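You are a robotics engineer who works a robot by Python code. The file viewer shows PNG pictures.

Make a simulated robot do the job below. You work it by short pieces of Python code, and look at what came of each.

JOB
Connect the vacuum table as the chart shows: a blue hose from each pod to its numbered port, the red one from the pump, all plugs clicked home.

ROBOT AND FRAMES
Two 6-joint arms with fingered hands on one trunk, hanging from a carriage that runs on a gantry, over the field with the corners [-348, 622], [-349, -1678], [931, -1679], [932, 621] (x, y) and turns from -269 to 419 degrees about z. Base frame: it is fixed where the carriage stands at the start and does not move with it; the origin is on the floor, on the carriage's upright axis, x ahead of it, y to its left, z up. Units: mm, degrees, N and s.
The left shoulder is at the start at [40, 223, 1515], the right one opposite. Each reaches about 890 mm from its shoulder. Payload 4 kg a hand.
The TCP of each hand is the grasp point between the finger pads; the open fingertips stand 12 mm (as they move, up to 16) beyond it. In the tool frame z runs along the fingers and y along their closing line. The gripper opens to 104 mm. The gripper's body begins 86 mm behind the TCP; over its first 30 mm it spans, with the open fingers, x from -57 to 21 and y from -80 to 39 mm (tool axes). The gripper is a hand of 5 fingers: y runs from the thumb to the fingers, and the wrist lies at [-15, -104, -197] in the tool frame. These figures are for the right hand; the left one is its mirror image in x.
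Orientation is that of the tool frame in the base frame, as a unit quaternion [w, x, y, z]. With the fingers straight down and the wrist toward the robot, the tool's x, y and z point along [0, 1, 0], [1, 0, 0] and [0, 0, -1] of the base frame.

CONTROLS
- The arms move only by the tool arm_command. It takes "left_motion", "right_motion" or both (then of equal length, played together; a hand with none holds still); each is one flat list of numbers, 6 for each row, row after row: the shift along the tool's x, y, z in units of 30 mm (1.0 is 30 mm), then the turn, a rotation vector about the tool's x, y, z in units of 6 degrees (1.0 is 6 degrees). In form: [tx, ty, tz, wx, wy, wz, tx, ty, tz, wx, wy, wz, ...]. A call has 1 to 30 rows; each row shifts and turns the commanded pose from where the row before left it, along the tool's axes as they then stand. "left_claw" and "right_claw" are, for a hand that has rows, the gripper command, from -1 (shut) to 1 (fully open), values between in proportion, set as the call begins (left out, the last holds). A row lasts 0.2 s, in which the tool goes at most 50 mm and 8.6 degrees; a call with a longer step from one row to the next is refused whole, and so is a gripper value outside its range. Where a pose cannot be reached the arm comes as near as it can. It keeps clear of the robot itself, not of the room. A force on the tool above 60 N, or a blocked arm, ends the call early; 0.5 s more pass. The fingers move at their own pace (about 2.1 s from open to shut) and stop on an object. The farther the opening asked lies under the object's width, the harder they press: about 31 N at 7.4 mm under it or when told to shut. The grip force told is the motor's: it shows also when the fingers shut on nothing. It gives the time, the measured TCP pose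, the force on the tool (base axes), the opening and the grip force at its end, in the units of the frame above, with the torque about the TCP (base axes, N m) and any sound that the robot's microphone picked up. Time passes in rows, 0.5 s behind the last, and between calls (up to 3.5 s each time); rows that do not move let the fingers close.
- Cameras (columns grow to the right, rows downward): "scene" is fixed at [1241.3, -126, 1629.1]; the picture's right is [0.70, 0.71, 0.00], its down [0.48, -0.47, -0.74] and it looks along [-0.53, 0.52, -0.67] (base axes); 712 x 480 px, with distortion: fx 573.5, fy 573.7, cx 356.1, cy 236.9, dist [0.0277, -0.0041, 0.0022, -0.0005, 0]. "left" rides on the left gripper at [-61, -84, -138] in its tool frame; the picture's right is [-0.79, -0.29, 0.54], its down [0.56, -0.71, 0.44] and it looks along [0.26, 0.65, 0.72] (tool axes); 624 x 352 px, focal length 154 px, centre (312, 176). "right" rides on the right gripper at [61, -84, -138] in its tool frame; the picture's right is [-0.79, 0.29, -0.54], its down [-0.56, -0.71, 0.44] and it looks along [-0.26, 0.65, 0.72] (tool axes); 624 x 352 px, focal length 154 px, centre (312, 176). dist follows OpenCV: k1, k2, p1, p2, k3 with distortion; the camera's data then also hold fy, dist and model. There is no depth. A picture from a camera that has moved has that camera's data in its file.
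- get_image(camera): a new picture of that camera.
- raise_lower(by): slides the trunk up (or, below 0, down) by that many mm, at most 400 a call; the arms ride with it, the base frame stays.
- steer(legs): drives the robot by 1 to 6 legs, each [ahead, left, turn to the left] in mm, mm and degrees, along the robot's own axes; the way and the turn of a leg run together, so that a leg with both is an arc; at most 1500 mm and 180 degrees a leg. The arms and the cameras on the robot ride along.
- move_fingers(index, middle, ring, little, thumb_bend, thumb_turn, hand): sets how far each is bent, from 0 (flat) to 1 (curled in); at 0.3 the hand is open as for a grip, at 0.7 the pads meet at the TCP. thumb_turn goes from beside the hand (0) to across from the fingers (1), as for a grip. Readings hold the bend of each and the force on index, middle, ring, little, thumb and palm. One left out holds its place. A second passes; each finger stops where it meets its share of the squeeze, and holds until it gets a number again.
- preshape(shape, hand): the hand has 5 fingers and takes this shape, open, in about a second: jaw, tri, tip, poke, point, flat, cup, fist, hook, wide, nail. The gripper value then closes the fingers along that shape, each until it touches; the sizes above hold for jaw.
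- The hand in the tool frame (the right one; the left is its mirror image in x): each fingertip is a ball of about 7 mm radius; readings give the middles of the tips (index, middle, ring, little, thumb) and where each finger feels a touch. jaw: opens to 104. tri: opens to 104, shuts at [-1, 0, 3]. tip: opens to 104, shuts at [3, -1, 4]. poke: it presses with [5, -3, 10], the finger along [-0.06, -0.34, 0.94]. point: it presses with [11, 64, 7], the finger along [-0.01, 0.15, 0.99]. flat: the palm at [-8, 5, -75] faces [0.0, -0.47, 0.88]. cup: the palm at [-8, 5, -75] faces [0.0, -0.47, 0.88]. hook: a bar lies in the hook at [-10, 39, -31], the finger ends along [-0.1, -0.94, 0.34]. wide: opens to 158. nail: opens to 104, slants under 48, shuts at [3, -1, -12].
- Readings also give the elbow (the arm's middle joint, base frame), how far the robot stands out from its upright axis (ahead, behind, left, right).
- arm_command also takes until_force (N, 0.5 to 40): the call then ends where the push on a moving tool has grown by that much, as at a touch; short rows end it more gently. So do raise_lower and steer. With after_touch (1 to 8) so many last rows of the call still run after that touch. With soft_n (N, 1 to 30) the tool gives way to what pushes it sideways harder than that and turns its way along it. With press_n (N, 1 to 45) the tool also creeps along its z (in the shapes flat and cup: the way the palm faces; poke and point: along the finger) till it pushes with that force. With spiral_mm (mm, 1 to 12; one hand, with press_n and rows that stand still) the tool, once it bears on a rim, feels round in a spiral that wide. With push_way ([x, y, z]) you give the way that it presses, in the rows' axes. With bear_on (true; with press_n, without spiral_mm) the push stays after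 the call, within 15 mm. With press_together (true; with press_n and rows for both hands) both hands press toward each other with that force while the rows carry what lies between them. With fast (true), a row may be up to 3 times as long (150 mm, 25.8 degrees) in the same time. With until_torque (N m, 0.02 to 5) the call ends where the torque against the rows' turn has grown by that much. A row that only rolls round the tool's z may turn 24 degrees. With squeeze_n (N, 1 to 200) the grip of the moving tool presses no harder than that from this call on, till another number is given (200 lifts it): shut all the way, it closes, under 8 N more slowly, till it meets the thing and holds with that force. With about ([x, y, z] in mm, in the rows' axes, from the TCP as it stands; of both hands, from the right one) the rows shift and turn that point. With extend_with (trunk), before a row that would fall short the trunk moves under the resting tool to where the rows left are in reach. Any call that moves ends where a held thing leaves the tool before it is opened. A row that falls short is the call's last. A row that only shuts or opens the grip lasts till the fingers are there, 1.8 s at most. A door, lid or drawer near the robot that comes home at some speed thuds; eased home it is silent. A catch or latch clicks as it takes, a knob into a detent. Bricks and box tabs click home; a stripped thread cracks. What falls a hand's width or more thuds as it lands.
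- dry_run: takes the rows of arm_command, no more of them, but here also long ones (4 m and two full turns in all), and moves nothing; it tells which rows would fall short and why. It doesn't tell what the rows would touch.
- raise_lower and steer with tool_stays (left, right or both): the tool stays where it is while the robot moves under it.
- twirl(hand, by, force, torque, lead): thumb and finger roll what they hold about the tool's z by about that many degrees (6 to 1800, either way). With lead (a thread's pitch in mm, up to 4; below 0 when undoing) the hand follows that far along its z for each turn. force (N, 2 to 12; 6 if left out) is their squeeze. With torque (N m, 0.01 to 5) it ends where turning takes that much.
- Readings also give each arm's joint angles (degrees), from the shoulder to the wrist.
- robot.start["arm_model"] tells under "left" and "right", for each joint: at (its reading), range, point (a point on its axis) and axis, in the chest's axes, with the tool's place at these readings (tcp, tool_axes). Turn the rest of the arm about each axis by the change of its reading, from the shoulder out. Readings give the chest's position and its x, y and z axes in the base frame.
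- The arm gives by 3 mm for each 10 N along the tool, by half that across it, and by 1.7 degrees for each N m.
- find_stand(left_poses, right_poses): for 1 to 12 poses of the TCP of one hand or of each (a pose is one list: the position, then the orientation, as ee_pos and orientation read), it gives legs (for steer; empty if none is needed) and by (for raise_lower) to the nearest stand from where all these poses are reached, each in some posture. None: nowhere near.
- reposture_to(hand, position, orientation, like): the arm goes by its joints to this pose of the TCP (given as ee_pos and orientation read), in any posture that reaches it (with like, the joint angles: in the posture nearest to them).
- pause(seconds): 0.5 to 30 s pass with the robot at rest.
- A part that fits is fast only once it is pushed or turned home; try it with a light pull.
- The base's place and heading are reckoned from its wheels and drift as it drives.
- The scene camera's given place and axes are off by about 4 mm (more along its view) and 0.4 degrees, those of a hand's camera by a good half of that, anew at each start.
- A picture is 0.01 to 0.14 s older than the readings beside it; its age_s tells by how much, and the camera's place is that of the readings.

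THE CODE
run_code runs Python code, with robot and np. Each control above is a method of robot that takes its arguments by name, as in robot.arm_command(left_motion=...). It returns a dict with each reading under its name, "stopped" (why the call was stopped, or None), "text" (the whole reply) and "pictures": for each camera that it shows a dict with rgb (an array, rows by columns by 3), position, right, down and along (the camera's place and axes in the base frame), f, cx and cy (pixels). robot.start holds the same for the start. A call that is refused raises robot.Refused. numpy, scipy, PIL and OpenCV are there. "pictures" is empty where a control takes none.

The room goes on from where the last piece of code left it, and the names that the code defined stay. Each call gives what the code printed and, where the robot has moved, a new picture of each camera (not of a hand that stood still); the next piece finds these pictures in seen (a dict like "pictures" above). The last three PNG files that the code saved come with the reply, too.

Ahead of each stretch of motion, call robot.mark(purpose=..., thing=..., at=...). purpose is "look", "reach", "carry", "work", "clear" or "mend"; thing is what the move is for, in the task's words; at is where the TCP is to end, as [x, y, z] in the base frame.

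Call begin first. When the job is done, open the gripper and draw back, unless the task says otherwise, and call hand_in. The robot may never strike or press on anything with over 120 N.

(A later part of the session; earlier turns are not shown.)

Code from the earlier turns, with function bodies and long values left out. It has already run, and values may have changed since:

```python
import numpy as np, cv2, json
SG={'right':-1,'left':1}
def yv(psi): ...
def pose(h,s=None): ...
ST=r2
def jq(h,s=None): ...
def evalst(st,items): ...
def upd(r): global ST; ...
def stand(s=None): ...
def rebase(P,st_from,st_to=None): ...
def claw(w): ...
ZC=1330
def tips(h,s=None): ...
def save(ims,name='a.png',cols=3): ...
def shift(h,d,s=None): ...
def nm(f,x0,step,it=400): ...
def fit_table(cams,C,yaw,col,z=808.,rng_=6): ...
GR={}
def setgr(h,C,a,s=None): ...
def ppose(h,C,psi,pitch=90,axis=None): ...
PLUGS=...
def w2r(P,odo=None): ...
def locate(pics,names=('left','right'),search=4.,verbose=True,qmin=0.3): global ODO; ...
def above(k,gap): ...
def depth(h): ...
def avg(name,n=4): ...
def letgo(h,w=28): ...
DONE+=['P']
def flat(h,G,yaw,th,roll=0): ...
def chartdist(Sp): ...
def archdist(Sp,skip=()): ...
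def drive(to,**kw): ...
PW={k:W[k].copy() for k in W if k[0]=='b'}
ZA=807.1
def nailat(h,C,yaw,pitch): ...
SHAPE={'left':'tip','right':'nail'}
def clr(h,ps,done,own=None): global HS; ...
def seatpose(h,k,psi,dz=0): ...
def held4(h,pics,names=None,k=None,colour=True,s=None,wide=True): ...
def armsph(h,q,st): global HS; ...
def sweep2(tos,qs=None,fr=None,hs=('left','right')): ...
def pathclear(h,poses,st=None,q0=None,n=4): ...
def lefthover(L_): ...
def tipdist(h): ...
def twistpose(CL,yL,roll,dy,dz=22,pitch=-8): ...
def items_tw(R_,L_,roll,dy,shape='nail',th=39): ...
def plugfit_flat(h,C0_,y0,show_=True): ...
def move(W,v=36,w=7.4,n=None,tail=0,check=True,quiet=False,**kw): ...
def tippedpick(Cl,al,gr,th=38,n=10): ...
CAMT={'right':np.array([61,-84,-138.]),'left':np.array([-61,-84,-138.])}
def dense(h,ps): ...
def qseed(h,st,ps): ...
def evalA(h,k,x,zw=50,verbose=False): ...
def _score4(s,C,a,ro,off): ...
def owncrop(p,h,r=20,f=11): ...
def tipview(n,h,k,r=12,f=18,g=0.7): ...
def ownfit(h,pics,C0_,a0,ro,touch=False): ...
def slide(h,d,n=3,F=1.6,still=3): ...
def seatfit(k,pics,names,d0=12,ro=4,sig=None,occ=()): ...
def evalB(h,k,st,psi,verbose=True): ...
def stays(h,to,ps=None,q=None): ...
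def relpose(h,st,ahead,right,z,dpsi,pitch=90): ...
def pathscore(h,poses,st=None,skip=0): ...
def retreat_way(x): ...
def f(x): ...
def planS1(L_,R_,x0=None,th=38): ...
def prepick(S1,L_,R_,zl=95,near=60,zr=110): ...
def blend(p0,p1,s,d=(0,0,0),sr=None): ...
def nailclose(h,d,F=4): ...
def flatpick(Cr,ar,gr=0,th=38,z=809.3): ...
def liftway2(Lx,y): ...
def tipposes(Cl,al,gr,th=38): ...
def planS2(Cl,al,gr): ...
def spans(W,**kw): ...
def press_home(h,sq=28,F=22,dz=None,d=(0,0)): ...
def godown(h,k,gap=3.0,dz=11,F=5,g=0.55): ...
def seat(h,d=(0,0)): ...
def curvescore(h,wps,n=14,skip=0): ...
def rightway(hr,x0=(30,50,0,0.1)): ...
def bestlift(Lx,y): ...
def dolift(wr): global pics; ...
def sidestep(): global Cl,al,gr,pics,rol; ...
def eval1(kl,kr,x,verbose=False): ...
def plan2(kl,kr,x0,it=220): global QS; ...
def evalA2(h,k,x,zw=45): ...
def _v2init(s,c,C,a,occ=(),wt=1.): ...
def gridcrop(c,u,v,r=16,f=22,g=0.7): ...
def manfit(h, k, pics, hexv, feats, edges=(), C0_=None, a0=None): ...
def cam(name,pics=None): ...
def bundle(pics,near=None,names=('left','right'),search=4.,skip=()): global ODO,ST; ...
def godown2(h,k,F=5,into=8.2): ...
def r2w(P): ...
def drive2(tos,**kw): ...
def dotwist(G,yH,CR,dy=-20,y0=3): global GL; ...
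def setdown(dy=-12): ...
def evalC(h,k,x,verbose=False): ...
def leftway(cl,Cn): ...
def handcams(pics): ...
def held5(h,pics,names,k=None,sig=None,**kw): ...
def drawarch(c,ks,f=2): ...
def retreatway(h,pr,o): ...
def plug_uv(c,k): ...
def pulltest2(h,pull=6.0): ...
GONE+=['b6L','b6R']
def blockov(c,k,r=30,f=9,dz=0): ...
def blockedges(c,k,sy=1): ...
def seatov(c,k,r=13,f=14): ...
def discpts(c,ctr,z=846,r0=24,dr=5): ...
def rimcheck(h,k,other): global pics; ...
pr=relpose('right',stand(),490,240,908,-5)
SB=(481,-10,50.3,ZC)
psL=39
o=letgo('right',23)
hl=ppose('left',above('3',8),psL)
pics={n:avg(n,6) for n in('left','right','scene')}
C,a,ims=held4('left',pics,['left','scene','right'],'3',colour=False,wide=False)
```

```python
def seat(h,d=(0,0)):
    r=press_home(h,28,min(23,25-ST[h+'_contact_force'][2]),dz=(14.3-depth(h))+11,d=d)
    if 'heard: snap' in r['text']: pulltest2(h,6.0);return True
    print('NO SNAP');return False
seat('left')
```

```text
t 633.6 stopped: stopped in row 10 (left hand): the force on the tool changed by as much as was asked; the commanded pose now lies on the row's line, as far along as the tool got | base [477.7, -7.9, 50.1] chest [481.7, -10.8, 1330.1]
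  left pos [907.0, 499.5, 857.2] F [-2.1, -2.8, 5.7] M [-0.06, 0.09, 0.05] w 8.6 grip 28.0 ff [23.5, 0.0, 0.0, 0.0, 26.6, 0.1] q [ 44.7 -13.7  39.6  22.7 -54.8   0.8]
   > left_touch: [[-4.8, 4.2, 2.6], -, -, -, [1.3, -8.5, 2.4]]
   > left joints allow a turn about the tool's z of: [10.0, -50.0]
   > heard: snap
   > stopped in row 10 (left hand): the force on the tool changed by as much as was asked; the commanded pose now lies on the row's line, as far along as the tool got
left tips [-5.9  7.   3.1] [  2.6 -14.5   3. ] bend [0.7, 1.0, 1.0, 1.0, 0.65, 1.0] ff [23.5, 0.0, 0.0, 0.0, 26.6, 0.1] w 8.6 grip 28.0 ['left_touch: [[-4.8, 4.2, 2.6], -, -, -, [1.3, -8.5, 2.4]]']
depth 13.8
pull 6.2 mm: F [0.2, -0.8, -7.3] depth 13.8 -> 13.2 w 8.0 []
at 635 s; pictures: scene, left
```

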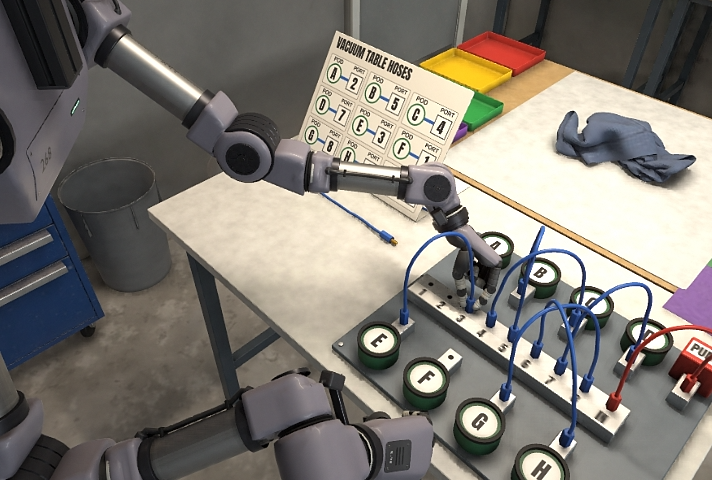

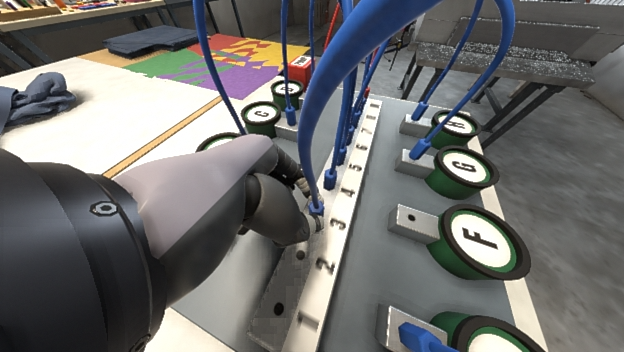

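```python
DONE.append('3');GONE+=['b7L','b7R']
old=dict(GR);GR['left']=(np.array([-0.8,-0.3,6.0]),np.array([.56,.12,.82]));GR['right']=(np.array([2.0,-1,7.0]),np.array([-.65,.12,.75]))
def handonly(h,k,psi,done):
    ps=seatpose(h,k,psi);S_=np.vstack([dense(h,ps),np.r_[ps[0]+ps[1]@CAMT[h],22],np.r_[ps[0]+ps[1]@(np.array([-15,-104,-197.])*[-SG[h],1,1]),45],np.r_[ps[0]+ps[1]@(np.array([-8,-70,-150.])*[-SG[h],1,1]),38]])
    keep=list(DONE);DONE[:]=done
    try: return int(clr(h,ps,done,k)),int(archdist(S_))
    finally: DONE[:]=keep
for done,ks in((list(DONE),'2A1F'),(DONE+['A','2'],'1F'),(DONE+['F','1'],'2A')):
    print('done+',done[len(DONE):])
    for k in ks:
        print(k,'R',' '.join('%d:%d/%d'%(p,*handonly('right',k,p,done)) for p in range(-90,121,15)))
        print(k,'L',' '.join('%d:%d/%d'%(p,*handonly('left',k,p,done)) for p in range(0,181,15)))
GR.update(old)
```

```text
done+ []
2 R -90:8/37 -75:8/34 -60:8/31 -45:8/21 -30:7/8 -15:-2/-4 0:-4/-15 15:-9/-26 30:-8/-6 45:-10/-20 60:-6/-8 75:-5/-7 90:-7/-11 105:0/-24 120:-6/-31
2 L 0:-5/0 15:0/10 30:8/18 45:8/24 60:8/29 75:8/24 90:8/5 105:8/-11 120:8/-19 135:8/-26 150:8/-23 165:8/-4 180:1/6
A R -90:4/90 -75:6/76 -60:8/65 -45:8/57 -30:9/55 -15:9/47 0:9/32 15:9/10 30:8/-29 45:6/-31 60:4/-32 75:1/-28 90:2/-44 105:3/-40 120:5/-23
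A L 0:9/44 15:9/53 30:9/65 45:8/78 60:6/87 75:4/90 90:3/78 105:2/60 120:3/45 135:5/6 150:8/-28 165:8/-41 180:9/-34
1 R -90:8/60 -75:8/49 -60:8/44 -45:8/43 -30:8/32 -15:8/16 0:0/1 15:5/-10 30:8/-25 45:8/-21 60:3/0 75:-5/-15 90:0/-14 105:8/-26 120:8/-35
1 L 0:8/32 15:8/42 30:8/55 45:8/66 60:8/72 75:8/64 90:8/46 105:8/28 120:8/11 135:8/-3 150:8/-12 165:8/-31 180:8/-19
F R -90:2/-11 -75:3/-21 -60:4/-23 -45:6/-8 -30:5/6 -15:5/26 0:5/44 15:5/38 30:8/36 45:6/25 60:4/11 75:0/-2 90:2/-9 105:5/-22 120:7/-25
F L 0:2/-30 15:6/-7 30:6/0 45:8/-19 60:7/-30 75:5/-15 90:4/-4 105:4/6 120:5/20 135:7/32 150:8/45 165:8/43 180:9/42
done+ ['A', '2']
1 R -90:8/36 -75:8/34 -60:8/31 -45:8/27 -30:8/21 -15:3/13 0:-4/1 15:-10/-10 30:-8/-25 45:-10/-21 60:-6/-5 75:-5/-15 90:-7/-14 105:1/-26 120:-6/-35
1 L 0:-5/4 15:0/11 30:8/18 45:8/24 60:8/29 75:8/32 90:8/34 105:8/28 120:8/11 135:8/-3 150:8/-12 165:8/-31 180:6/-19
F R -90:2/-11 -75:3/-21 -60:4/-23 -45:6/-8 -30:5/6 -15:5/26 0:5/44 15:5/38 30:8/36 45:6/25 60:4/11 75:0/-2 90:2/-9 105:5/-22 120:7/-25
F L 0:2/-40 15:6/-20 30:6/0 45:8/-19 60:7/-30 75:5/-15 90:4/-4 105:4/6 120:5/20 135:7/32 150:8/45 165:8/43 180:9/42
done+ ['F', '1']
2 R -90:-7/-3 -75:1/0 -60:-6/-9 -45:-5/-5 -30:-2/4 -15:-2/-4 0:-4/-15 15:-9/-26 30:-8/-6 45:-10/-20 60:-6/-30 75:-5/-18 90:-7/-14 105:0/-24 120:-6/-31
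2 L 0:-5/0 15:0/8 30:0/-2 45:-3/-10 60:-1/-6 75:1/-8 90:-6/-13 105:-1/-11 120:-5/-19 135:-6/-26 150:-6/-23 165:-9/-7 180:-5/-26
A R -90:4/41 -75:6/40 -60:8/29 -45:8/15 -30:4/1 -15:1/-10 0:7/-16 15:9/-31 30:8/-29 45:6/-42 60:4/-32 75:1/-28 90:2/-44 105:3/-40 120:5/-23
A L 0:9/44 15:9/53 30:9/65 45:8/78 60:6/68 75:4/53 90:3/39 105:2/26 120:3/2 135:5/-21 150:8/-35 165:8/-41 180:4/-34
at 635 s; pictures: none, as the robot has not moved
```

```python
old=dict(GR);GR['left']=(np.array([-0.8,-0.3,6.0]),np.array([.56,.12,.82]));GR['right']=(np.array([2.0,-1,7.0]),np.array([-.65,.12,.75]))
QS={'right':np.array([31,-10,54,-50,-63,135.]),'left':np.array([45,-14,45,19,-55,15.])}
for x0 in([350,20,52,-45,720,590,45.],[330,60,45,-48,720,600,35.]):
    r=nm(lambda x:evalA2('right','2',x),np.array(x0),[25,25,5,6,25,25,10],330);print('%.1f'%r.fun,end=' ');evalA('right','2',r.x,45,True)
QS={'left':np.array([42,-8,45,31,-60,0.])}
r=nm(lambda x:evalC('left','A',x),[480,60,52,42],[30,20,6,8],150);evalC('left','A',r.x,True)
GR.update(old)
pics={n:avg(n,4) for n in('scene','right')}
C,yaw,sc=fit_table([cam('scene',pics),cam('right',pics)],w2r(PW['b8R']),0,'blue',z=ZA,rng_=8);print(C-w2r(PW['b8R']),yaw,sc);F_b8R=(C,yaw)
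save([cv2.resize(pics['right']['rgb'][120:260,0:200],None,fx=5,fy=5,interpolation=cv2.INTER_CUBIC)])
```

```text
-3.6 [280.  19.  58. -44. 689. 586.  50.] marg 6.0 6.0 clear 9 arches 14 216 chart 50 fixedw 78 gap 45 view cam 8 scene -2 span 194 twist -118 camdist 324 [ 42.5 -11.9  25.4 -62.  -60.3 153.9] [ 58.8 -16.5  20.1  23.1 -46.5   5.7]
-4.0 [223.  74.  49. -41. 719. 588.  47.] marg 6.0 6.0 clear 9 arches 14 189 chart 50 fixedw 78 gap 45 view cam 6 scene -4 span 169 twist -107 camdist 305 [ 45.2 -12.4  20.  -63.6 -50.9 149.4] [ 58.4 -16.5  20.1  18.3 -42.7  14. ]
[480.  60.  52.  42.] marg 8.9 clear 9 arches 71 chart 78 [ 38.  -9.  54.  26. -63.   1.]
[-2.3 -8.  -0. ] -3.399982753213944 153.62610001208574
at 635 s; pictures: a.png
```

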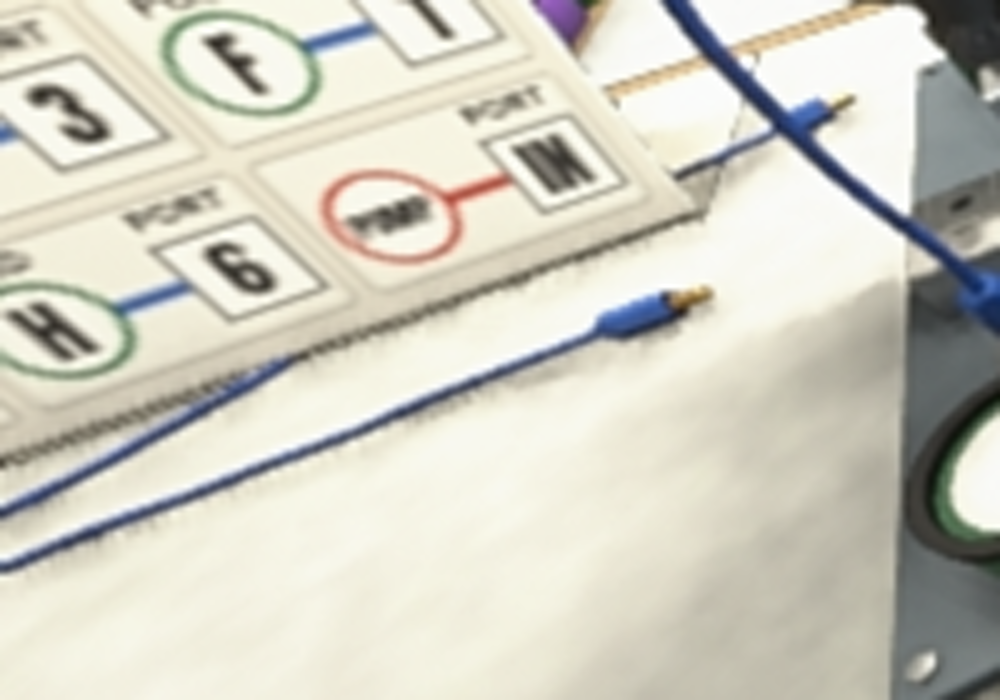

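```python
C,yaw=F_b8R;PW['b8R']=r2w(C);PLUGS['b8R']=(PW['b8R'][0],PW['b8R'][1],yaw)
L_,R_=PW['b8L'].copy(),PW['b8R'];L_[1]-=2;print(L_,R_)
S1=(L_[0]+215,L_[1]-631,93.3,ZC);m,qs=evalst(S1,items_tw(R_,L_,30,-20,'tip',38));print(S1,m,np.round(qs[0]),np.round(qs[3]))
o=pose('left')[1]@np.array([0,0,-1.]);o[2]=0;o/=np.linalg.norm(o)
for dx,dy in((-40,-50),(-60,-80),(-80,-100)):
    pl=rebase(nailat('left',(L_[0]+dx,L_[1]+dy,ZA+105),180,0),S1);print((dx,dy),o,pl[0])
    wl=[shift('left',o*14+[0,0,20]),shift('left',o*40+[-25,0,48]),pl];print(curvescore('left',wl)[:4]);ql=pathclear('left',[pose('left')]+wl);sweep2(S1,{'left':ql})
```

```text
[235.9 558.5 807.1] [640.6 560.5 807.1]
(np.float64(450.8822152439012), np.float64(-72.5174858314117), 93.3, 1330) 3.7457419980503643 [ 38. -15.  13. -95. -62.  64.] [ 47. -12.  28. -27. -69.  22.]
(-40, -50) [-0.5  0.9  0. ] [691.  590.9 899.8]
(np.float64(2.6562295603456256), np.float64(10.78096099734099), np.float64(6.129942834870107), np.float64(81.26708534812676))
 path left margin 2.7 arches [11, 9, 9, 10, 13, 15, 21, 30, 38, 80, 120, 135, 151] fixed [3, 3, 4, 5, 9, 16, 25, 36, 47, 58, 67, 74, 72] chart 81
 sweep left chart 57 arches [151, 184, 216, 248, 278, 309, 339, 368, 398, 427] min 151 fixed 73
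 sweep right chart 211 arches [148, 124, 108, 100, 89, 57, 26, -1, -5, 1] min -5 fixed 36
(-60, -80) [-0.5  0.9  0. ] [655.9 582.8 899.8]
(np.float64(4.398394073882887), np.float64(11.365491498935086), np.float64(6.806444875164807), np.float64(81.7766779606078))
 path left margin 4.3 arches [11, 9, 9, 10, 13, 15, 21, 30, 38, 86, 134, 156, 179] fixed [3, 3, 4, 5, 9, 16, 25, 36, 47, 57, 73, 74, 72] chart 82
 sweep left chart 70 arches [179, 212, 243, 275, 306, 335, 365, 394, 422, 450] min 180 fixed 73
 sweep right chart 211 arches [148, 124, 108, 100, 89, 57, 26, -1, -5, 1] min -5 fixed 36
(-80, -100) [-0.5  0.9  0. ] [627.6 581.9 899.8]
(np.float64(6.325856239635974), np.float64(12.470550302189427), np.float64(8.068053912764992), np.float64(82.16082917170594))
 path left margin 6.0 arches [11, 9, 9, 10, 13, 15, 21, 30, 38, 92, 146, 175, 206] fixed [3, 3, 4, 5, 9, 16, 25, 36, 47, 57, 76, 74, 72] chart 82
 sweep left chart 75 arches [206, 237, 268, 300, 330, 360, 389, 417, 445, 473] min 206 fixed 73
 sweep right chart 211 arches [148, 124, 108, 100, 89, 57, 26, -1, -5, 1] min -5 fixed 36
at 635 s; pictures: none, as the robot has not moved
```

```python
S1=(L_[0]+215,L_[1]-629,93.5,ZC)
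pl=rebase(nailat('left',(L_[0]-50,L_[1]-65,ZA+105),180,0),S1);wl=[shift('left',o*14+[0,0,20]),shift('left',o*40+[-25,0,48]),pl];ql=pathclear('left',[pose('left')]+wl)
for ah,ri,dp in((420,230,-5),(400,220,-10),(380,240,-10),(420,200,-15)):
    pr=relpose('right',stand(),ah,ri,908,dp);print((ah,ri),curvescore('right',[pr])[:4]);qr=pathclear('right',[pose('right'),pr]);sweep2(S1,{'right':qr},hs=('right',))
```

```text
path left margin 3.3 arches [11, 9, 9, 10, 13, 15, 21, 30, 38, 82, 126, 145, 164] fixed [3, 3, 4, 5, 9, 16, 25, 36, 47, 57, 69, 74, 72] chart 84
(420, 230) (np.float64(10.7653397007849), np.float64(151.3469527887543), np.float64(93.38211735842908), np.float64(546.1671286704466))
 path right margin 10.8 arches [147, 160, 174, 188, 203] fixed [93, 94, 97, 101, 106] chart 546
 sweep right chart 265 arches [203, 186, 166, 138, 111, 85, 61, 40, 32, 40] min 32 fixed 55
(400, 220) (np.float64(8.388517212905981), np.float64(152.45546434657328), np.float64(93.50670979182479), np.float64(545.8761738359138))
 path right margin 8.4 arches [147, 164, 183, 202, 222] fixed [93, 95, 99, 105, 112] chart 546
 sweep right chart 285 arches [222, 196, 171, 146, 121, 98, 77, 61, 55, 61] min 55 fixed 57
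(380, 240) (np.float64(7.5719633018264005), np.float64(154.40759645550835), np.float64(93.99663083730768), np.float64(547.5377738476709))
 path right margin 7.6 arches [147, 171, 196, 221, 247] fixed [93, 97, 106, 118, 131] chart 546
 sweep right chart 303 arches [247, 224, 199, 174, 150, 126, 104, 84, 70, 66] min 67 fixed 61
(420, 200) (np.float64(8.933295096751472), np.float64(150.7891294850933), np.float64(93.0735836862724), np.float64(528.457585144887))
 path right margin 8.9 arches [147, 159, 172, 186, 197] fixed [93, 93, 94, 95, 97] chart 528
 sweep right chart 269 arches [197, 170, 145, 120, 96, 74, 55, 44, 48, 59] min 44 fixed 55
at 635 s; pictures: none, as the robot has not moved
```

```python
pr=relpose('right',stand(),403,222,908,-10)
robot.mark(purpose='clear',thing='blue hose plug in port 3',at=[float(x) for x in pl[0]])
o=letgo('left',23)
wl=[shift('left',o*14+[0,0,20]),shift('left',o*40+[-25,0,48]),pl]
move({'left':wl,'right':[pr]})
sweep2(S1)
robot.mark(purpose='reach',thing='blue hose for pod A, left plug',at=[float(L_[0]),float(L_[1]),ZA])
drive(S1)
upd(robot.preshape(shape='nail',hand='left'));SHAPE['left']='nail'
pics={n:avg(n,4) for n in('left','right','scene')}
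locate(pics,('right',),search=7)
for k,y0 in(('b8L',180),('b8R',-3)):
    C,yaw,sc=fit_table([cam(n,pics) for n in(('left','scene') if k=='b8L' else ('scene',))],w2r(PW[k]),y0,'blue',z=ZA,rng_=6);print(k,C,C-w2r(PW[k]),round(yaw),round(sc));globals()['F_'+k]=(C,yaw)
print(pose('left')[0],pose('right')[0])
save([cv2.resize(pics['left']['rgb'][40:230,280:560],None,fx=4,fy=4,interpolation=cv2.INTER_CUBIC)])
```

```text
open 23.3 637.4
t 639.7 stopped: None | base [477.7, -7.9, 50.1] chest [481.9, -10.5, 1330.3]
  left pos [671.4, 587.5, 901.6] F [-0.3, 0.7, 0.4] M [-0.02, -0.01, -0.01] w 22.5 grip 0.1 ff [0.0, 0.0, 0.0, 0.0, 0.1, 0.0] q [ 16.3  -8.9  92.7 -16.5 -69.   12.6]
  right pos [916.6, 152.8, 910.0] F [-0.6, -0.3, -0.6] M [-0.02, 0.01, 0.02] w 21.9 grip 0.1 ff [0.0, 0.0, 0.1, 0.0, 0.0, 0.0] q [-17.6  22.5 126.6  38.8 -61.1  36.9]
   > left joints allow a turn about the tool's z of: [150.0, -10.0]
   > right joints allow a turn about the tool's z of: [70.0, -140.0]
 sweep left chart 65 arches [166, 199, 231, 263, 294, 324, 354, 383, 412, 441] min 167 fixed 75
 sweep right chart 283 arches [220, 198, 172, 147, 122, 98, 76, 58, 51, 56] min 51 fixed 56
t 642.2 stopped: None | base [449.7, -71.4, 93.2] chest [448.6, -69.8, 1330.6]
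[ 448.6  -69.8   93.2 1330.6]
ODO [-0.89, -1.32, 0.07] rA(0.0,0.0)
b8L [237.6 555.1 807.1] [ 0.7 -7.2 -0. ] 182 248
b8R [642.9 562.1 807.1] [1.3 0.2 0. ] -1 94
[181.2 497.2 901.9] [656.8 345.7 908.6]
at 648 s; pictures: scene, right, left, a.png
```

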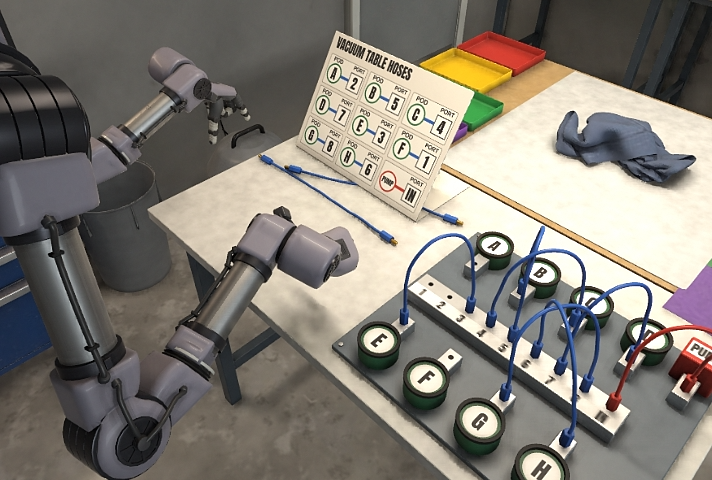

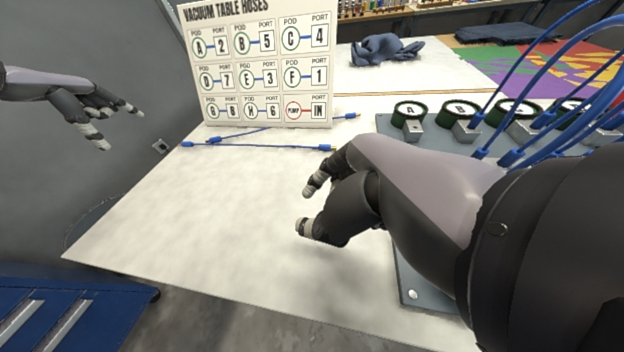

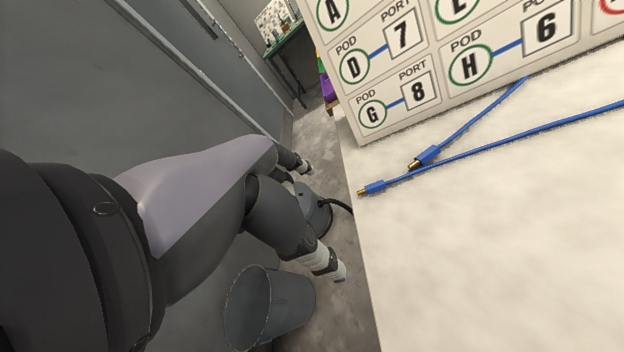

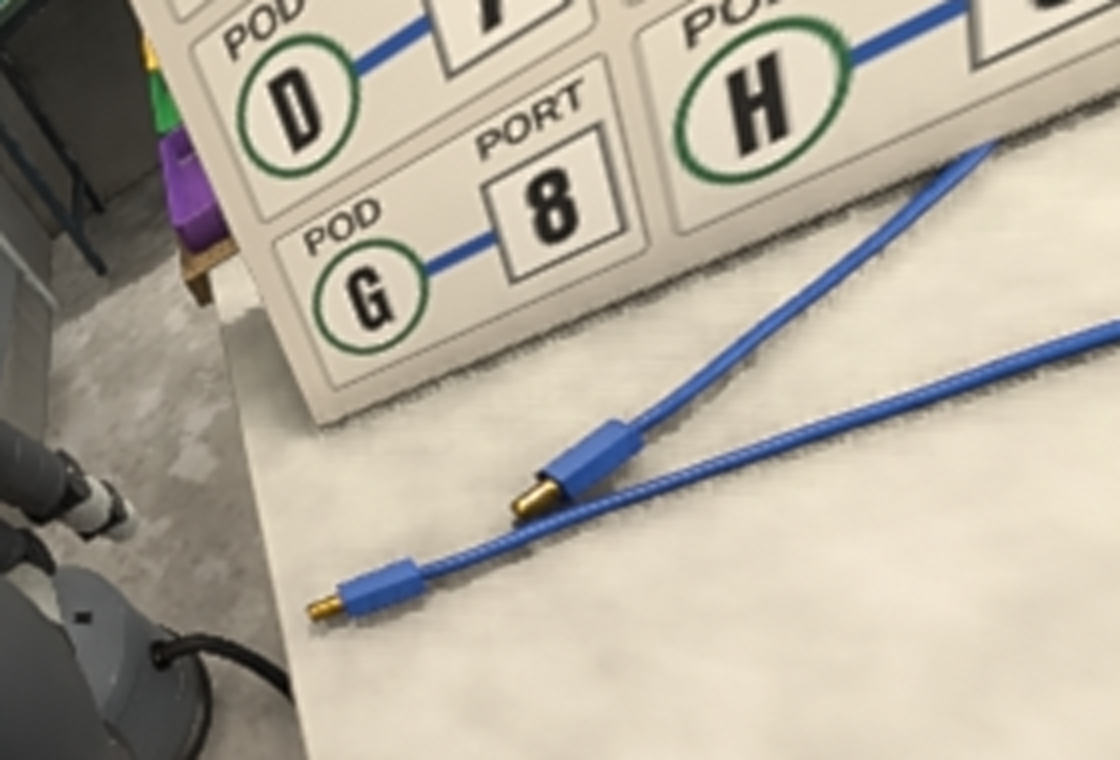

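```python
CL,yL=F_b8L;CR=F_b8R[0];st=stand();yH=181
G=CL+3.5*yv(yH)
m,q=evalst(st,[('left',[nailat('left',G,yH,0),twistpose(G,yH,12,-8,18,-6),twistpose(G,yH,31,-20,22,-8)],jq('left'))]);print(m,np.round(q[-1]),[int(chartdist(armsph('left',x,st))) for x in q])
m,q=evalst(st,[('right',[flat('right',(CR[0]-6,CR[1]+3,809.5),3,38)],[25,-11,35,-94,-56,60])]);print(m,np.round(q[0]),chartdist(armsph('right',q[0],st)))
hl=nailat('left',G+[0,0,20],yH,0);wl=[nailat('left',G+[-8,-10,48],yH,0),hl];hr=flat('right',(CR[0]+16,CR[1],836),0,38)
wr=rightway(hr,(0,0,0,0.2));print(curvescore('left',wl)[:4])
```

```text
3.106687731535324 [ 46. -12.  30. -27. -71.  23.] [47, 55, 57]
3.3718537541537685 [ 34. -14.  20. -96. -59.  60.] 41.257461144495586
[ 0.5  0.2 -0.3  0.2  9.2 17.2 -1.6  0.8] (np.float64(1.935600930847487), np.float64(75.62306577990627), np.float64(12.892145493645785), np.float64(53.821929863144135), array([12.1, 15. , 14.8, 14.6, 10.7,  7.4,  4.8,  3.2,  2.4,  2. ,  1.9,  2. ,  1.9,  1.9]))
(np.float64(1.515181955959898), np.float64(491.2132700859461), np.float64(3.389854775336403), np.float64(57.762394562971664))
at 648 s; pictures: none, as the robot has not moved
```

```python
move({'left':wl,'right':wr},left_claw=claw(22),right_claw=claw(25),tail=1)
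CL2,yL=plugfit_flat('left',CL,181)
```

```text
t 653.6 stopped: None | base [449.7, -71.5, 93.2] chest [448.8, -69.9, 1330.6]
  left pos [230.0, 558.1, 814.0] F [-0.8, 0.8, 0.0] M [0.05, 0.01, 0.0] w 20.9 grip 0.1 ff [0.0, 0.0, 0.1, 0.1, 0.0, 0.0] q [ 25.2 -11.9  60.3 -26.5 -48.3  26.1]
  right pos [657.5, 562.1, 842.7] F [0.4, -0.6, -0.4] M [-0.01, 0.06, 0.02] w 23.3 grip 0.1 ff [0.0, 0.0, 0.0, 0.0, 0.0, 0.1] q [ 30.3 -14.3  33.7 -90.3 -60.1  49.9]
   > left joints allow a turn about the tool's z of: [90.0, -60.0]
   > right joints allow a turn about the tool's z of: [20.0, -90.0]
plug [238.5 554.4 807.1] 182.1 tips mid [233.9 558.1 826. ]
at 654 s; pictures: scene, right, left, a.png
```

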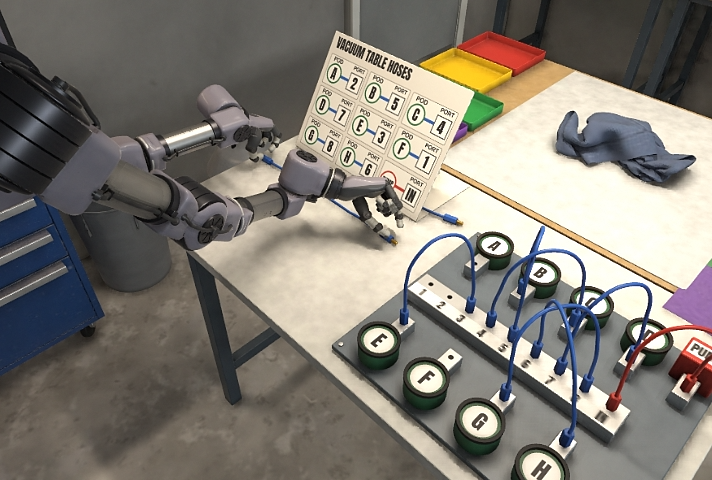

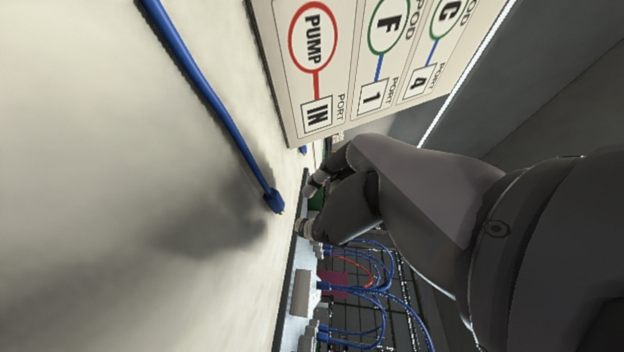

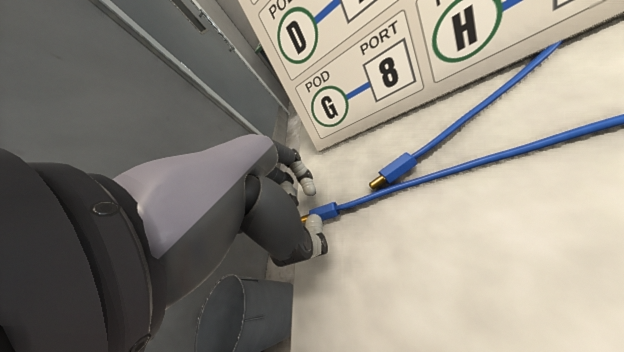

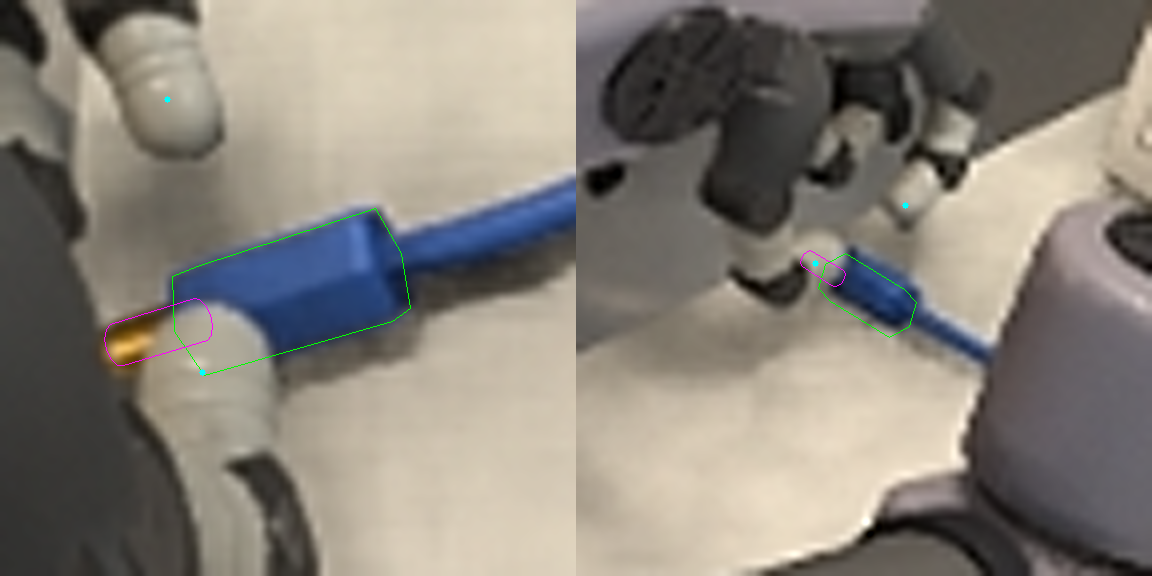

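```python
import inspect
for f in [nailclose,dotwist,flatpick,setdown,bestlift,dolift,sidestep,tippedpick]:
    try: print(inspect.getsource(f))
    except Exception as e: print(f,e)
print(CL,CL2,yL,CR)
print(tips('left'))
```

```text
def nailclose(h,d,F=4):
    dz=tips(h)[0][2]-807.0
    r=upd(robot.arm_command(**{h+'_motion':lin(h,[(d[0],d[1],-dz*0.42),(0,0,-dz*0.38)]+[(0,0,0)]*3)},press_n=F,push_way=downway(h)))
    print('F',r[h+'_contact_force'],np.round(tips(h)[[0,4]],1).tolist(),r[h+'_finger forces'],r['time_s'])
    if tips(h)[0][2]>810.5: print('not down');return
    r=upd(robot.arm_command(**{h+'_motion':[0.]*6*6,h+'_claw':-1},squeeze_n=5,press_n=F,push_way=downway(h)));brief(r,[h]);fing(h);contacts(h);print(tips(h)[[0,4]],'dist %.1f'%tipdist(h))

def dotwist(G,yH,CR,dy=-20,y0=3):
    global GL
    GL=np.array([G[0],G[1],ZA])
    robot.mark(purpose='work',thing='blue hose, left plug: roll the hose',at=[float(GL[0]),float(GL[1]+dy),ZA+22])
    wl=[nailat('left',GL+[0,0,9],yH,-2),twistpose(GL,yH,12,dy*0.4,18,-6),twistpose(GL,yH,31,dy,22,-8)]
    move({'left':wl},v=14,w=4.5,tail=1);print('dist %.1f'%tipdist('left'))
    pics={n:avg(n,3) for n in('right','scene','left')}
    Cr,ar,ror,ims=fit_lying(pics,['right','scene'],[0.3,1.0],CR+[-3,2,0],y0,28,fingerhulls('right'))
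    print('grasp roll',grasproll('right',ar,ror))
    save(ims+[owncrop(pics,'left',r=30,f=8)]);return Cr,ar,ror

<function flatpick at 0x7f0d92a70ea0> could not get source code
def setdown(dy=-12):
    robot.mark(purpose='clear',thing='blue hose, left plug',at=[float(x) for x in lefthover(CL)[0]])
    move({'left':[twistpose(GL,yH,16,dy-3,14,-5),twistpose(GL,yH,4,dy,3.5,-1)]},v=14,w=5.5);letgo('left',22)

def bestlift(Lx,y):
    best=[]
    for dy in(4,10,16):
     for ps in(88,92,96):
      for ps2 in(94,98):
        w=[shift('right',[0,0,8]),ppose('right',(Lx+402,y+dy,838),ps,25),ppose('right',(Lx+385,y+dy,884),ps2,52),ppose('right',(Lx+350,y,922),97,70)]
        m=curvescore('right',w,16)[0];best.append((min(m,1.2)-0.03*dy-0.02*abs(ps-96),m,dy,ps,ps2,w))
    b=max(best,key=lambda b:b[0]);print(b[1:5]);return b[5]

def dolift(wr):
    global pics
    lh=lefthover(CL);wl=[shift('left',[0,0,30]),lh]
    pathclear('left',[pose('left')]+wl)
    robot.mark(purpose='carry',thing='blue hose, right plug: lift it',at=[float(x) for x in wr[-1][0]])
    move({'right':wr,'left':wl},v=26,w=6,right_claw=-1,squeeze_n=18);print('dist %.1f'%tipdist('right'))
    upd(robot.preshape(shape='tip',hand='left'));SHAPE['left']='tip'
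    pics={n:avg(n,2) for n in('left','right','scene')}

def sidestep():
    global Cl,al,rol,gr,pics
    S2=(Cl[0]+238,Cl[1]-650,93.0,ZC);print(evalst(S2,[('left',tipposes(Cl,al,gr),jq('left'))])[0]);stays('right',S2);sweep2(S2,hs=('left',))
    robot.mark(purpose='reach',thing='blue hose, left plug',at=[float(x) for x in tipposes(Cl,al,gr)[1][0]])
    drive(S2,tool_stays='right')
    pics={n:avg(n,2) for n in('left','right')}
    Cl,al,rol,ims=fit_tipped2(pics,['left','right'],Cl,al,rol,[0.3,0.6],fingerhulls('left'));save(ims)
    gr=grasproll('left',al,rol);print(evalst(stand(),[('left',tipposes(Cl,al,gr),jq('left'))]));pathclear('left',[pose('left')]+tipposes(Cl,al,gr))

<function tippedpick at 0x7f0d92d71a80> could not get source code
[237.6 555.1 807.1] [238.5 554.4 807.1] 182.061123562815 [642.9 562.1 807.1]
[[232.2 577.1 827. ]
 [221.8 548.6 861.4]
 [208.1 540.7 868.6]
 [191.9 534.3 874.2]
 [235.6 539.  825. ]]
at 654 s; pictures: none, as the robot has not moved
```

```python
d=CL2+3.5*yv(yL)-tips('left')[[0,4]].mean(0); G=CL+3.5*yv(yL);print(d,G)
robot.mark(purpose='reach',thing='blue hose for pod A, left plug',at=[float(G[0]),float(G[1]),819.])
nailclose('left',d); yH=181
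```

```text
[  1.1  -3.8 -18.9] [234.1 555.  807.1]
F [0.9, -3.1, 4.6] [[233.3, 573.9, 808.1], [238.0, 536.7, 807.9]] [0.1, 0.1, 0.0, 0.0, 4.4, 0.1] 654.8
t 656.6 stopped: None | base [449.7, -71.5, 93.2] chest [448.7, -69.8, 1330.5]
  left pos [231.1, 555.2, 794.6] F [0.4, -1.1, 4.6] M [-0.04, -0.03, -0.02] w 13.6 grip 5.4 ff [3.4, 0.0, 0.0, 0.0, 6.7, 0.0] q [ 25.  -11.6  56.7 -27.7 -44.9  28.3]
   > left_touch: [[-6.0, 6.8, -11.8], -, -, -, [-2.2, -13.0, -10.0]]
   > left joints allow a turn about the tool's z of: [80.0, -60.0]
left tips [ -6.8  11.6 -12.6] [ -1.4 -14.4 -14.2] bend [0.73, 1.0, 1.0, 1.0, 0.5, 1.0] ff [3.4, 0.0, 0.0, 0.0, 6.7, 0.0] w 13.6 grip 5.4 ['left_touch: [[-6.0, 6.8, -11.8], -, -, -, [-2.2, -13.0, -10.0]]']
span 20.2 idx n [ 0.6 -4.8 -1.1] thumb n [ 0.4  1.8 -4.1] pts [234.9 562.7 806.9] [236.9 542.8 803.9]
[[234.3 567.5 808. ]
 [236.6 541.  808. ]] dist 26.6
at 657 s; pictures: scene, left
```

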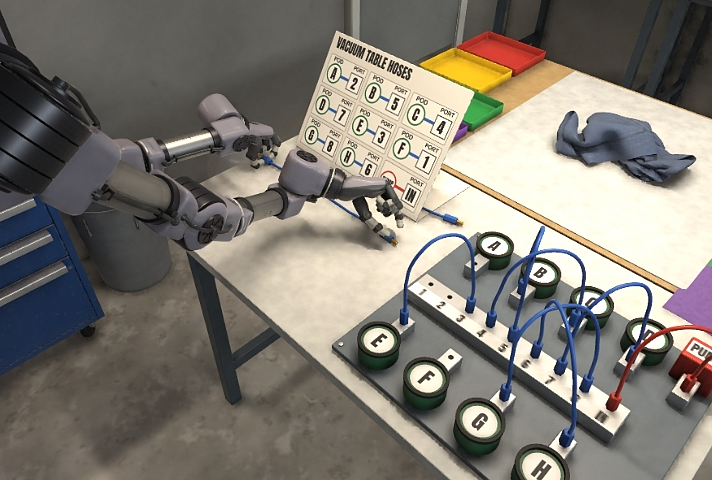

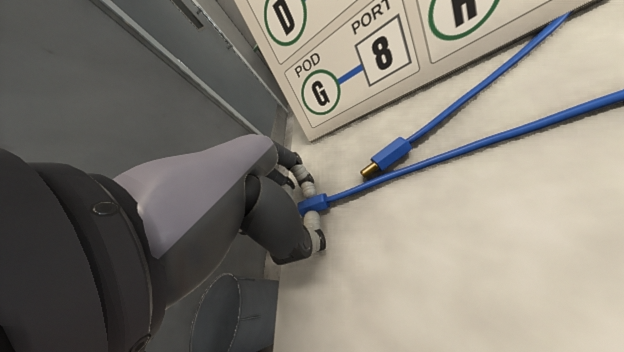

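```python
Cr,ar,ror=dotwist(G,yH,CR,-20,2);print(Cr,ar,ror)
```

```text
t 659.0 stopped: None | base [449.7, -71.5, 93.2] chest [448.7, -70.0, 1330.6]
  left pos [228.8, 529.6, 818.0] F [-0.1, -0.2, -0.8] M [0.0, 0.04, 0.02] w 12.8 grip 4.7 ff [3.8, 0.0, 0.0, 0.0, 3.8, 0.1] q [ 45.7 -12.4  30.4 -26.9 -71.   22.9]
   > left_touch: [[-6.3, 6.6, -11.1], -, -, -, [-1.6, -9.0, -12.3]]
   > left joints allow a turn about the tool's z of: [40.0, -20.0]
dist 27.8
fit C [640.2 565.7 808.2] axis [100.   0.   1.] roll 33 offs [ 0.  -0.1 -0.5  0.5] score 275 | alts [(225, [0.2, -0.0, 0.0]), (186, [-0.8, -1.0, -0.2]), (190, [-0.0, -0.7, -0.4]), (223, [1.3, 0.4, -0.0])]
grasp roll 2.93546226514124
[640.2 565.7 808.2] [1. 0. 0.] 32.93546226514124
at 659 s; pictures: scene, left, a.png
```

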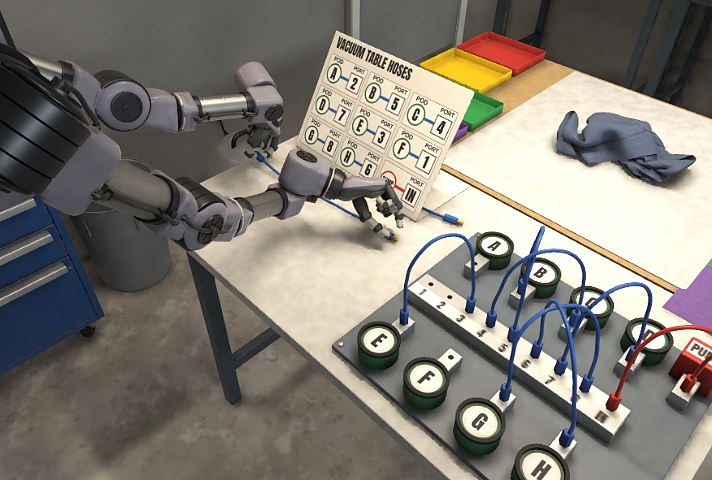

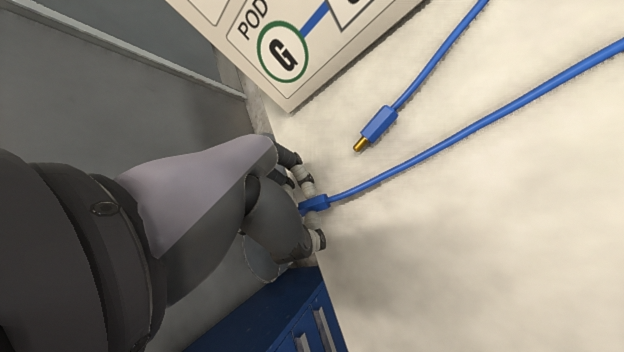

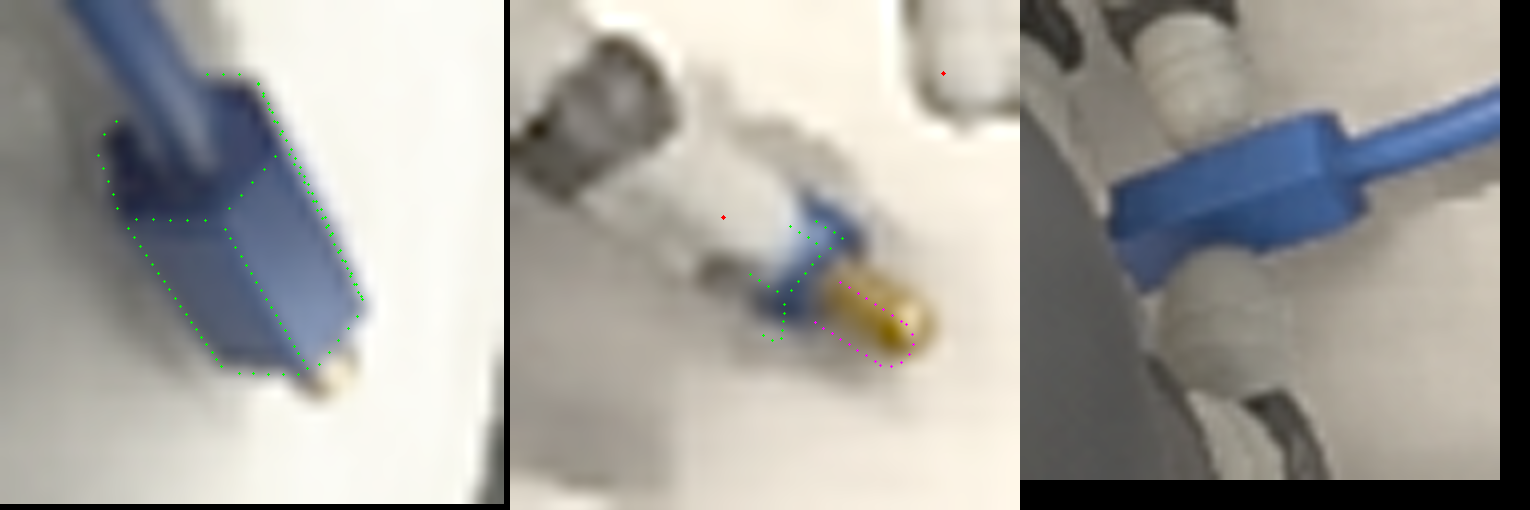

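```python
for yw in(0,2,4):
    Gp=np.array([Cr[0],Cr[1],809.6])
    for sg in (1,-1):
        g=Gp+sg*3.5*yv(yw)
        w=[flat('right',g+[3,0,14],yw,38),flat('right',g,yw,38)]
        print(yw,sg,curvescore('right',w,6))
```

```text
0 1 (np.float64(1.9424769158786663), np.float64(233.1150185767096), np.float64(-13.502199694784167), np.float64(39.42256992919681), array([1.9, 2.5, 3.2, 3.8, 4.6, 3.7]))
0 -1 (np.float64(1.7284507725115148), np.float64(234.73304834899616), np.float64(-13.486614910920366), np.float64(39.44643853953899), array([1.7, 2.1, 2.8, 3.5, 4.5, 2.7]))
2 1 (np.float64(1.8130166947709014), np.float64(232.97502612925535), np.float64(-13.506446381870091), np.float64(40.1973635380411), array([1.8, 2. , 2.3, 2.7, 3.4, 4.2]))
2 -1 (np.float64(1.5971560455472211), np.float64(234.54801010927315), np.float64(-13.504279350627712), np.float64(40.41212054622888), array([1.6, 1.6, 1.9, 2.3, 3.1, 4.2]))
4 1 (np.float64(1.6887213296587422), np.float64(232.81533376507304), np.float64(-13.507240500175044), np.float64(41.024153770788104), array([1.7, 1.7, 1.8, 2. , 2.4, 3.1]))
4 -1 (np.float64(1.378813866608299), np.float64(234.36240297892323), np.float64(-13.506544560739712), np.float64(41.448000031445105), array([1.5, 1.4, 1.4, 1.5, 2. , 2.9]))
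at 659 s; pictures: none, as the robot has not moved
```

```python
flatpick(Cr,np.array(yv(1.0)),z=809.6)
pics={n:avg(n,3) for n in('right','scene','left')}
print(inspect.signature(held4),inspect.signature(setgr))
```

```text
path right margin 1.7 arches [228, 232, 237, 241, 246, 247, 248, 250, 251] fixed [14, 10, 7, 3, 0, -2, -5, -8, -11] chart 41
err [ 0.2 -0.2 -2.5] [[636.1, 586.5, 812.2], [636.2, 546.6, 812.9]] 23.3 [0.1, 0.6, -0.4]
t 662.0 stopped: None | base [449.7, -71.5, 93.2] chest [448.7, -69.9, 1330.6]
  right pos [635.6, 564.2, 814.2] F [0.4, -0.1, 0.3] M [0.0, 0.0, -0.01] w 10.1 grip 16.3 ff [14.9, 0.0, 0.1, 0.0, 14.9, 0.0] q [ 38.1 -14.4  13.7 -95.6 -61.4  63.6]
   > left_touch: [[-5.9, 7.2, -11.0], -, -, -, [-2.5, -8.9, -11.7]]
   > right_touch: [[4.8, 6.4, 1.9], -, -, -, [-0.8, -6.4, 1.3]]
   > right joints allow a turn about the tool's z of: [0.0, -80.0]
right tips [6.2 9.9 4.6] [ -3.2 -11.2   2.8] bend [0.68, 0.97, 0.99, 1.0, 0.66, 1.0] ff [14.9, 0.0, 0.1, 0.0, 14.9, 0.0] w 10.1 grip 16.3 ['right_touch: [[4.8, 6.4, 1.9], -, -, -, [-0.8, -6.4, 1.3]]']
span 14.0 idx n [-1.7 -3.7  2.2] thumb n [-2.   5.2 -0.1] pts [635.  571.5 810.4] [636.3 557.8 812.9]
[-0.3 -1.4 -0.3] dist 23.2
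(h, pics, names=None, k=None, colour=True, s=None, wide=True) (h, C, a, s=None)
at 662 s; pictures: scene, right
```

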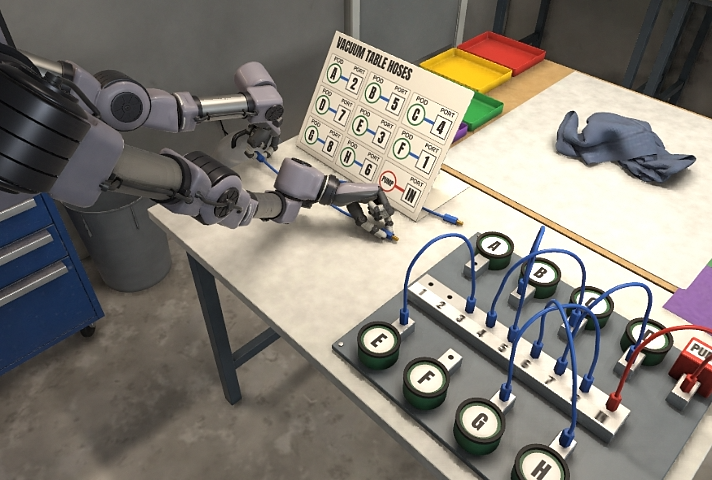

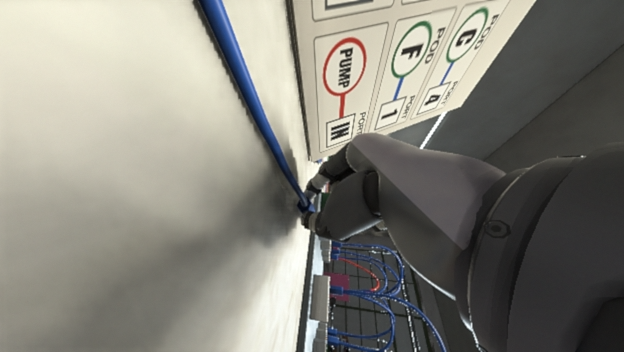

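```python
handcams(pics)
o=held4('right',pics,['right','scene']);print(o[:2] if isinstance(o,tuple) else o)
```

```text
C [640.4 565.5 811.5] axis [99. 14. -1.] roll 33 bend [-0.3 -1.3] offs [ 0.  -0.   0.2  0.2] score 91
fit C [641.5 565.3 809.9] axis [99. 11.  6.] roll 41 offs [-0.   0.   0.4 -0.1] score 150 | alts [(146, [0.2, -0.4, -0.6]), (155, [-0.5, 1.4, -0.4]), (135, [-0.3, 1.1, -0.7]), (149, [-0.1, 0.1, -1.8])]
  tool C [-0.1  1.   7.3] axis [-63.  24.  74.] back 4.1 off [ 0.  -0.9  1. ] tilt 93.7 
(array([641.5, 565.3, 809.9]), array([1. , 0.1, 0.1]))
at 662 s; pictures: none, as the robot has not moved
```

```python
C,a,ims=o;save(ims)
setgr('right',C,a)
wr=bestlift(CL[0],C[1]-6)
print(curvescore('right',wr,16))
lh=lefthover(CL);print(lh[0]);print(curvescore('left',[shift('left',[0,0,30]),lh],8))
print(PW)
```

```text
(np.float64(1.3464231147037466), 10, 88, 94)
(np.float64(1.3464231147037466), np.float64(181.14619485084424), np.float64(-0.9598124883287937), np.float64(45.91904923738765), array([ 2.2,  1.4,  1.3,  1.8,  2.6,  3.6,  4.3,  4.6,  5.2,  6.1,  7.4,  8.8, 10.4, 11.3, 10.6,  9.9]))
[230.  577.1 903.5]
(np.float64(4.642930504974743), np.float64(487.2047858506629), np.float64(18.028236218612392), np.float64(69.09257814163915), array([9.3, 7.8, 6.3, 5.3, 4.8, 4.6, 4.8, 5.4]))
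{'b1L': array([279.2, 274.7, 807.1]), 'b1R': array([686.8, 291.2, 807.1]), 'b2L': array([253.8, 326.3, 807.1]), 'b2R': array([661.7, 325.8, 807.1]), 'b3L': array([277.9, 366.3, 807.1]), 'b3R': array([685.6, 365.7, 807.1]), 'b5L': array([296.6, 454.5, 807.1]), 'b5R': array([703.9, 452.7, 807.1]), 'b6L': array([251. , 482.6, 807.1]), 'b6R': array([655.8, 473.1, 807.1]), 'b7L': array([278.6, 527.2, 807.1]), 'b7R': array([685.5, 526.2, 807.1]), 'b8L': array([235.9, 560.5, 807.1]), 'b8R': array([640.6, 560.5, 807.1])}
at 662 s; pictures: a.png
```

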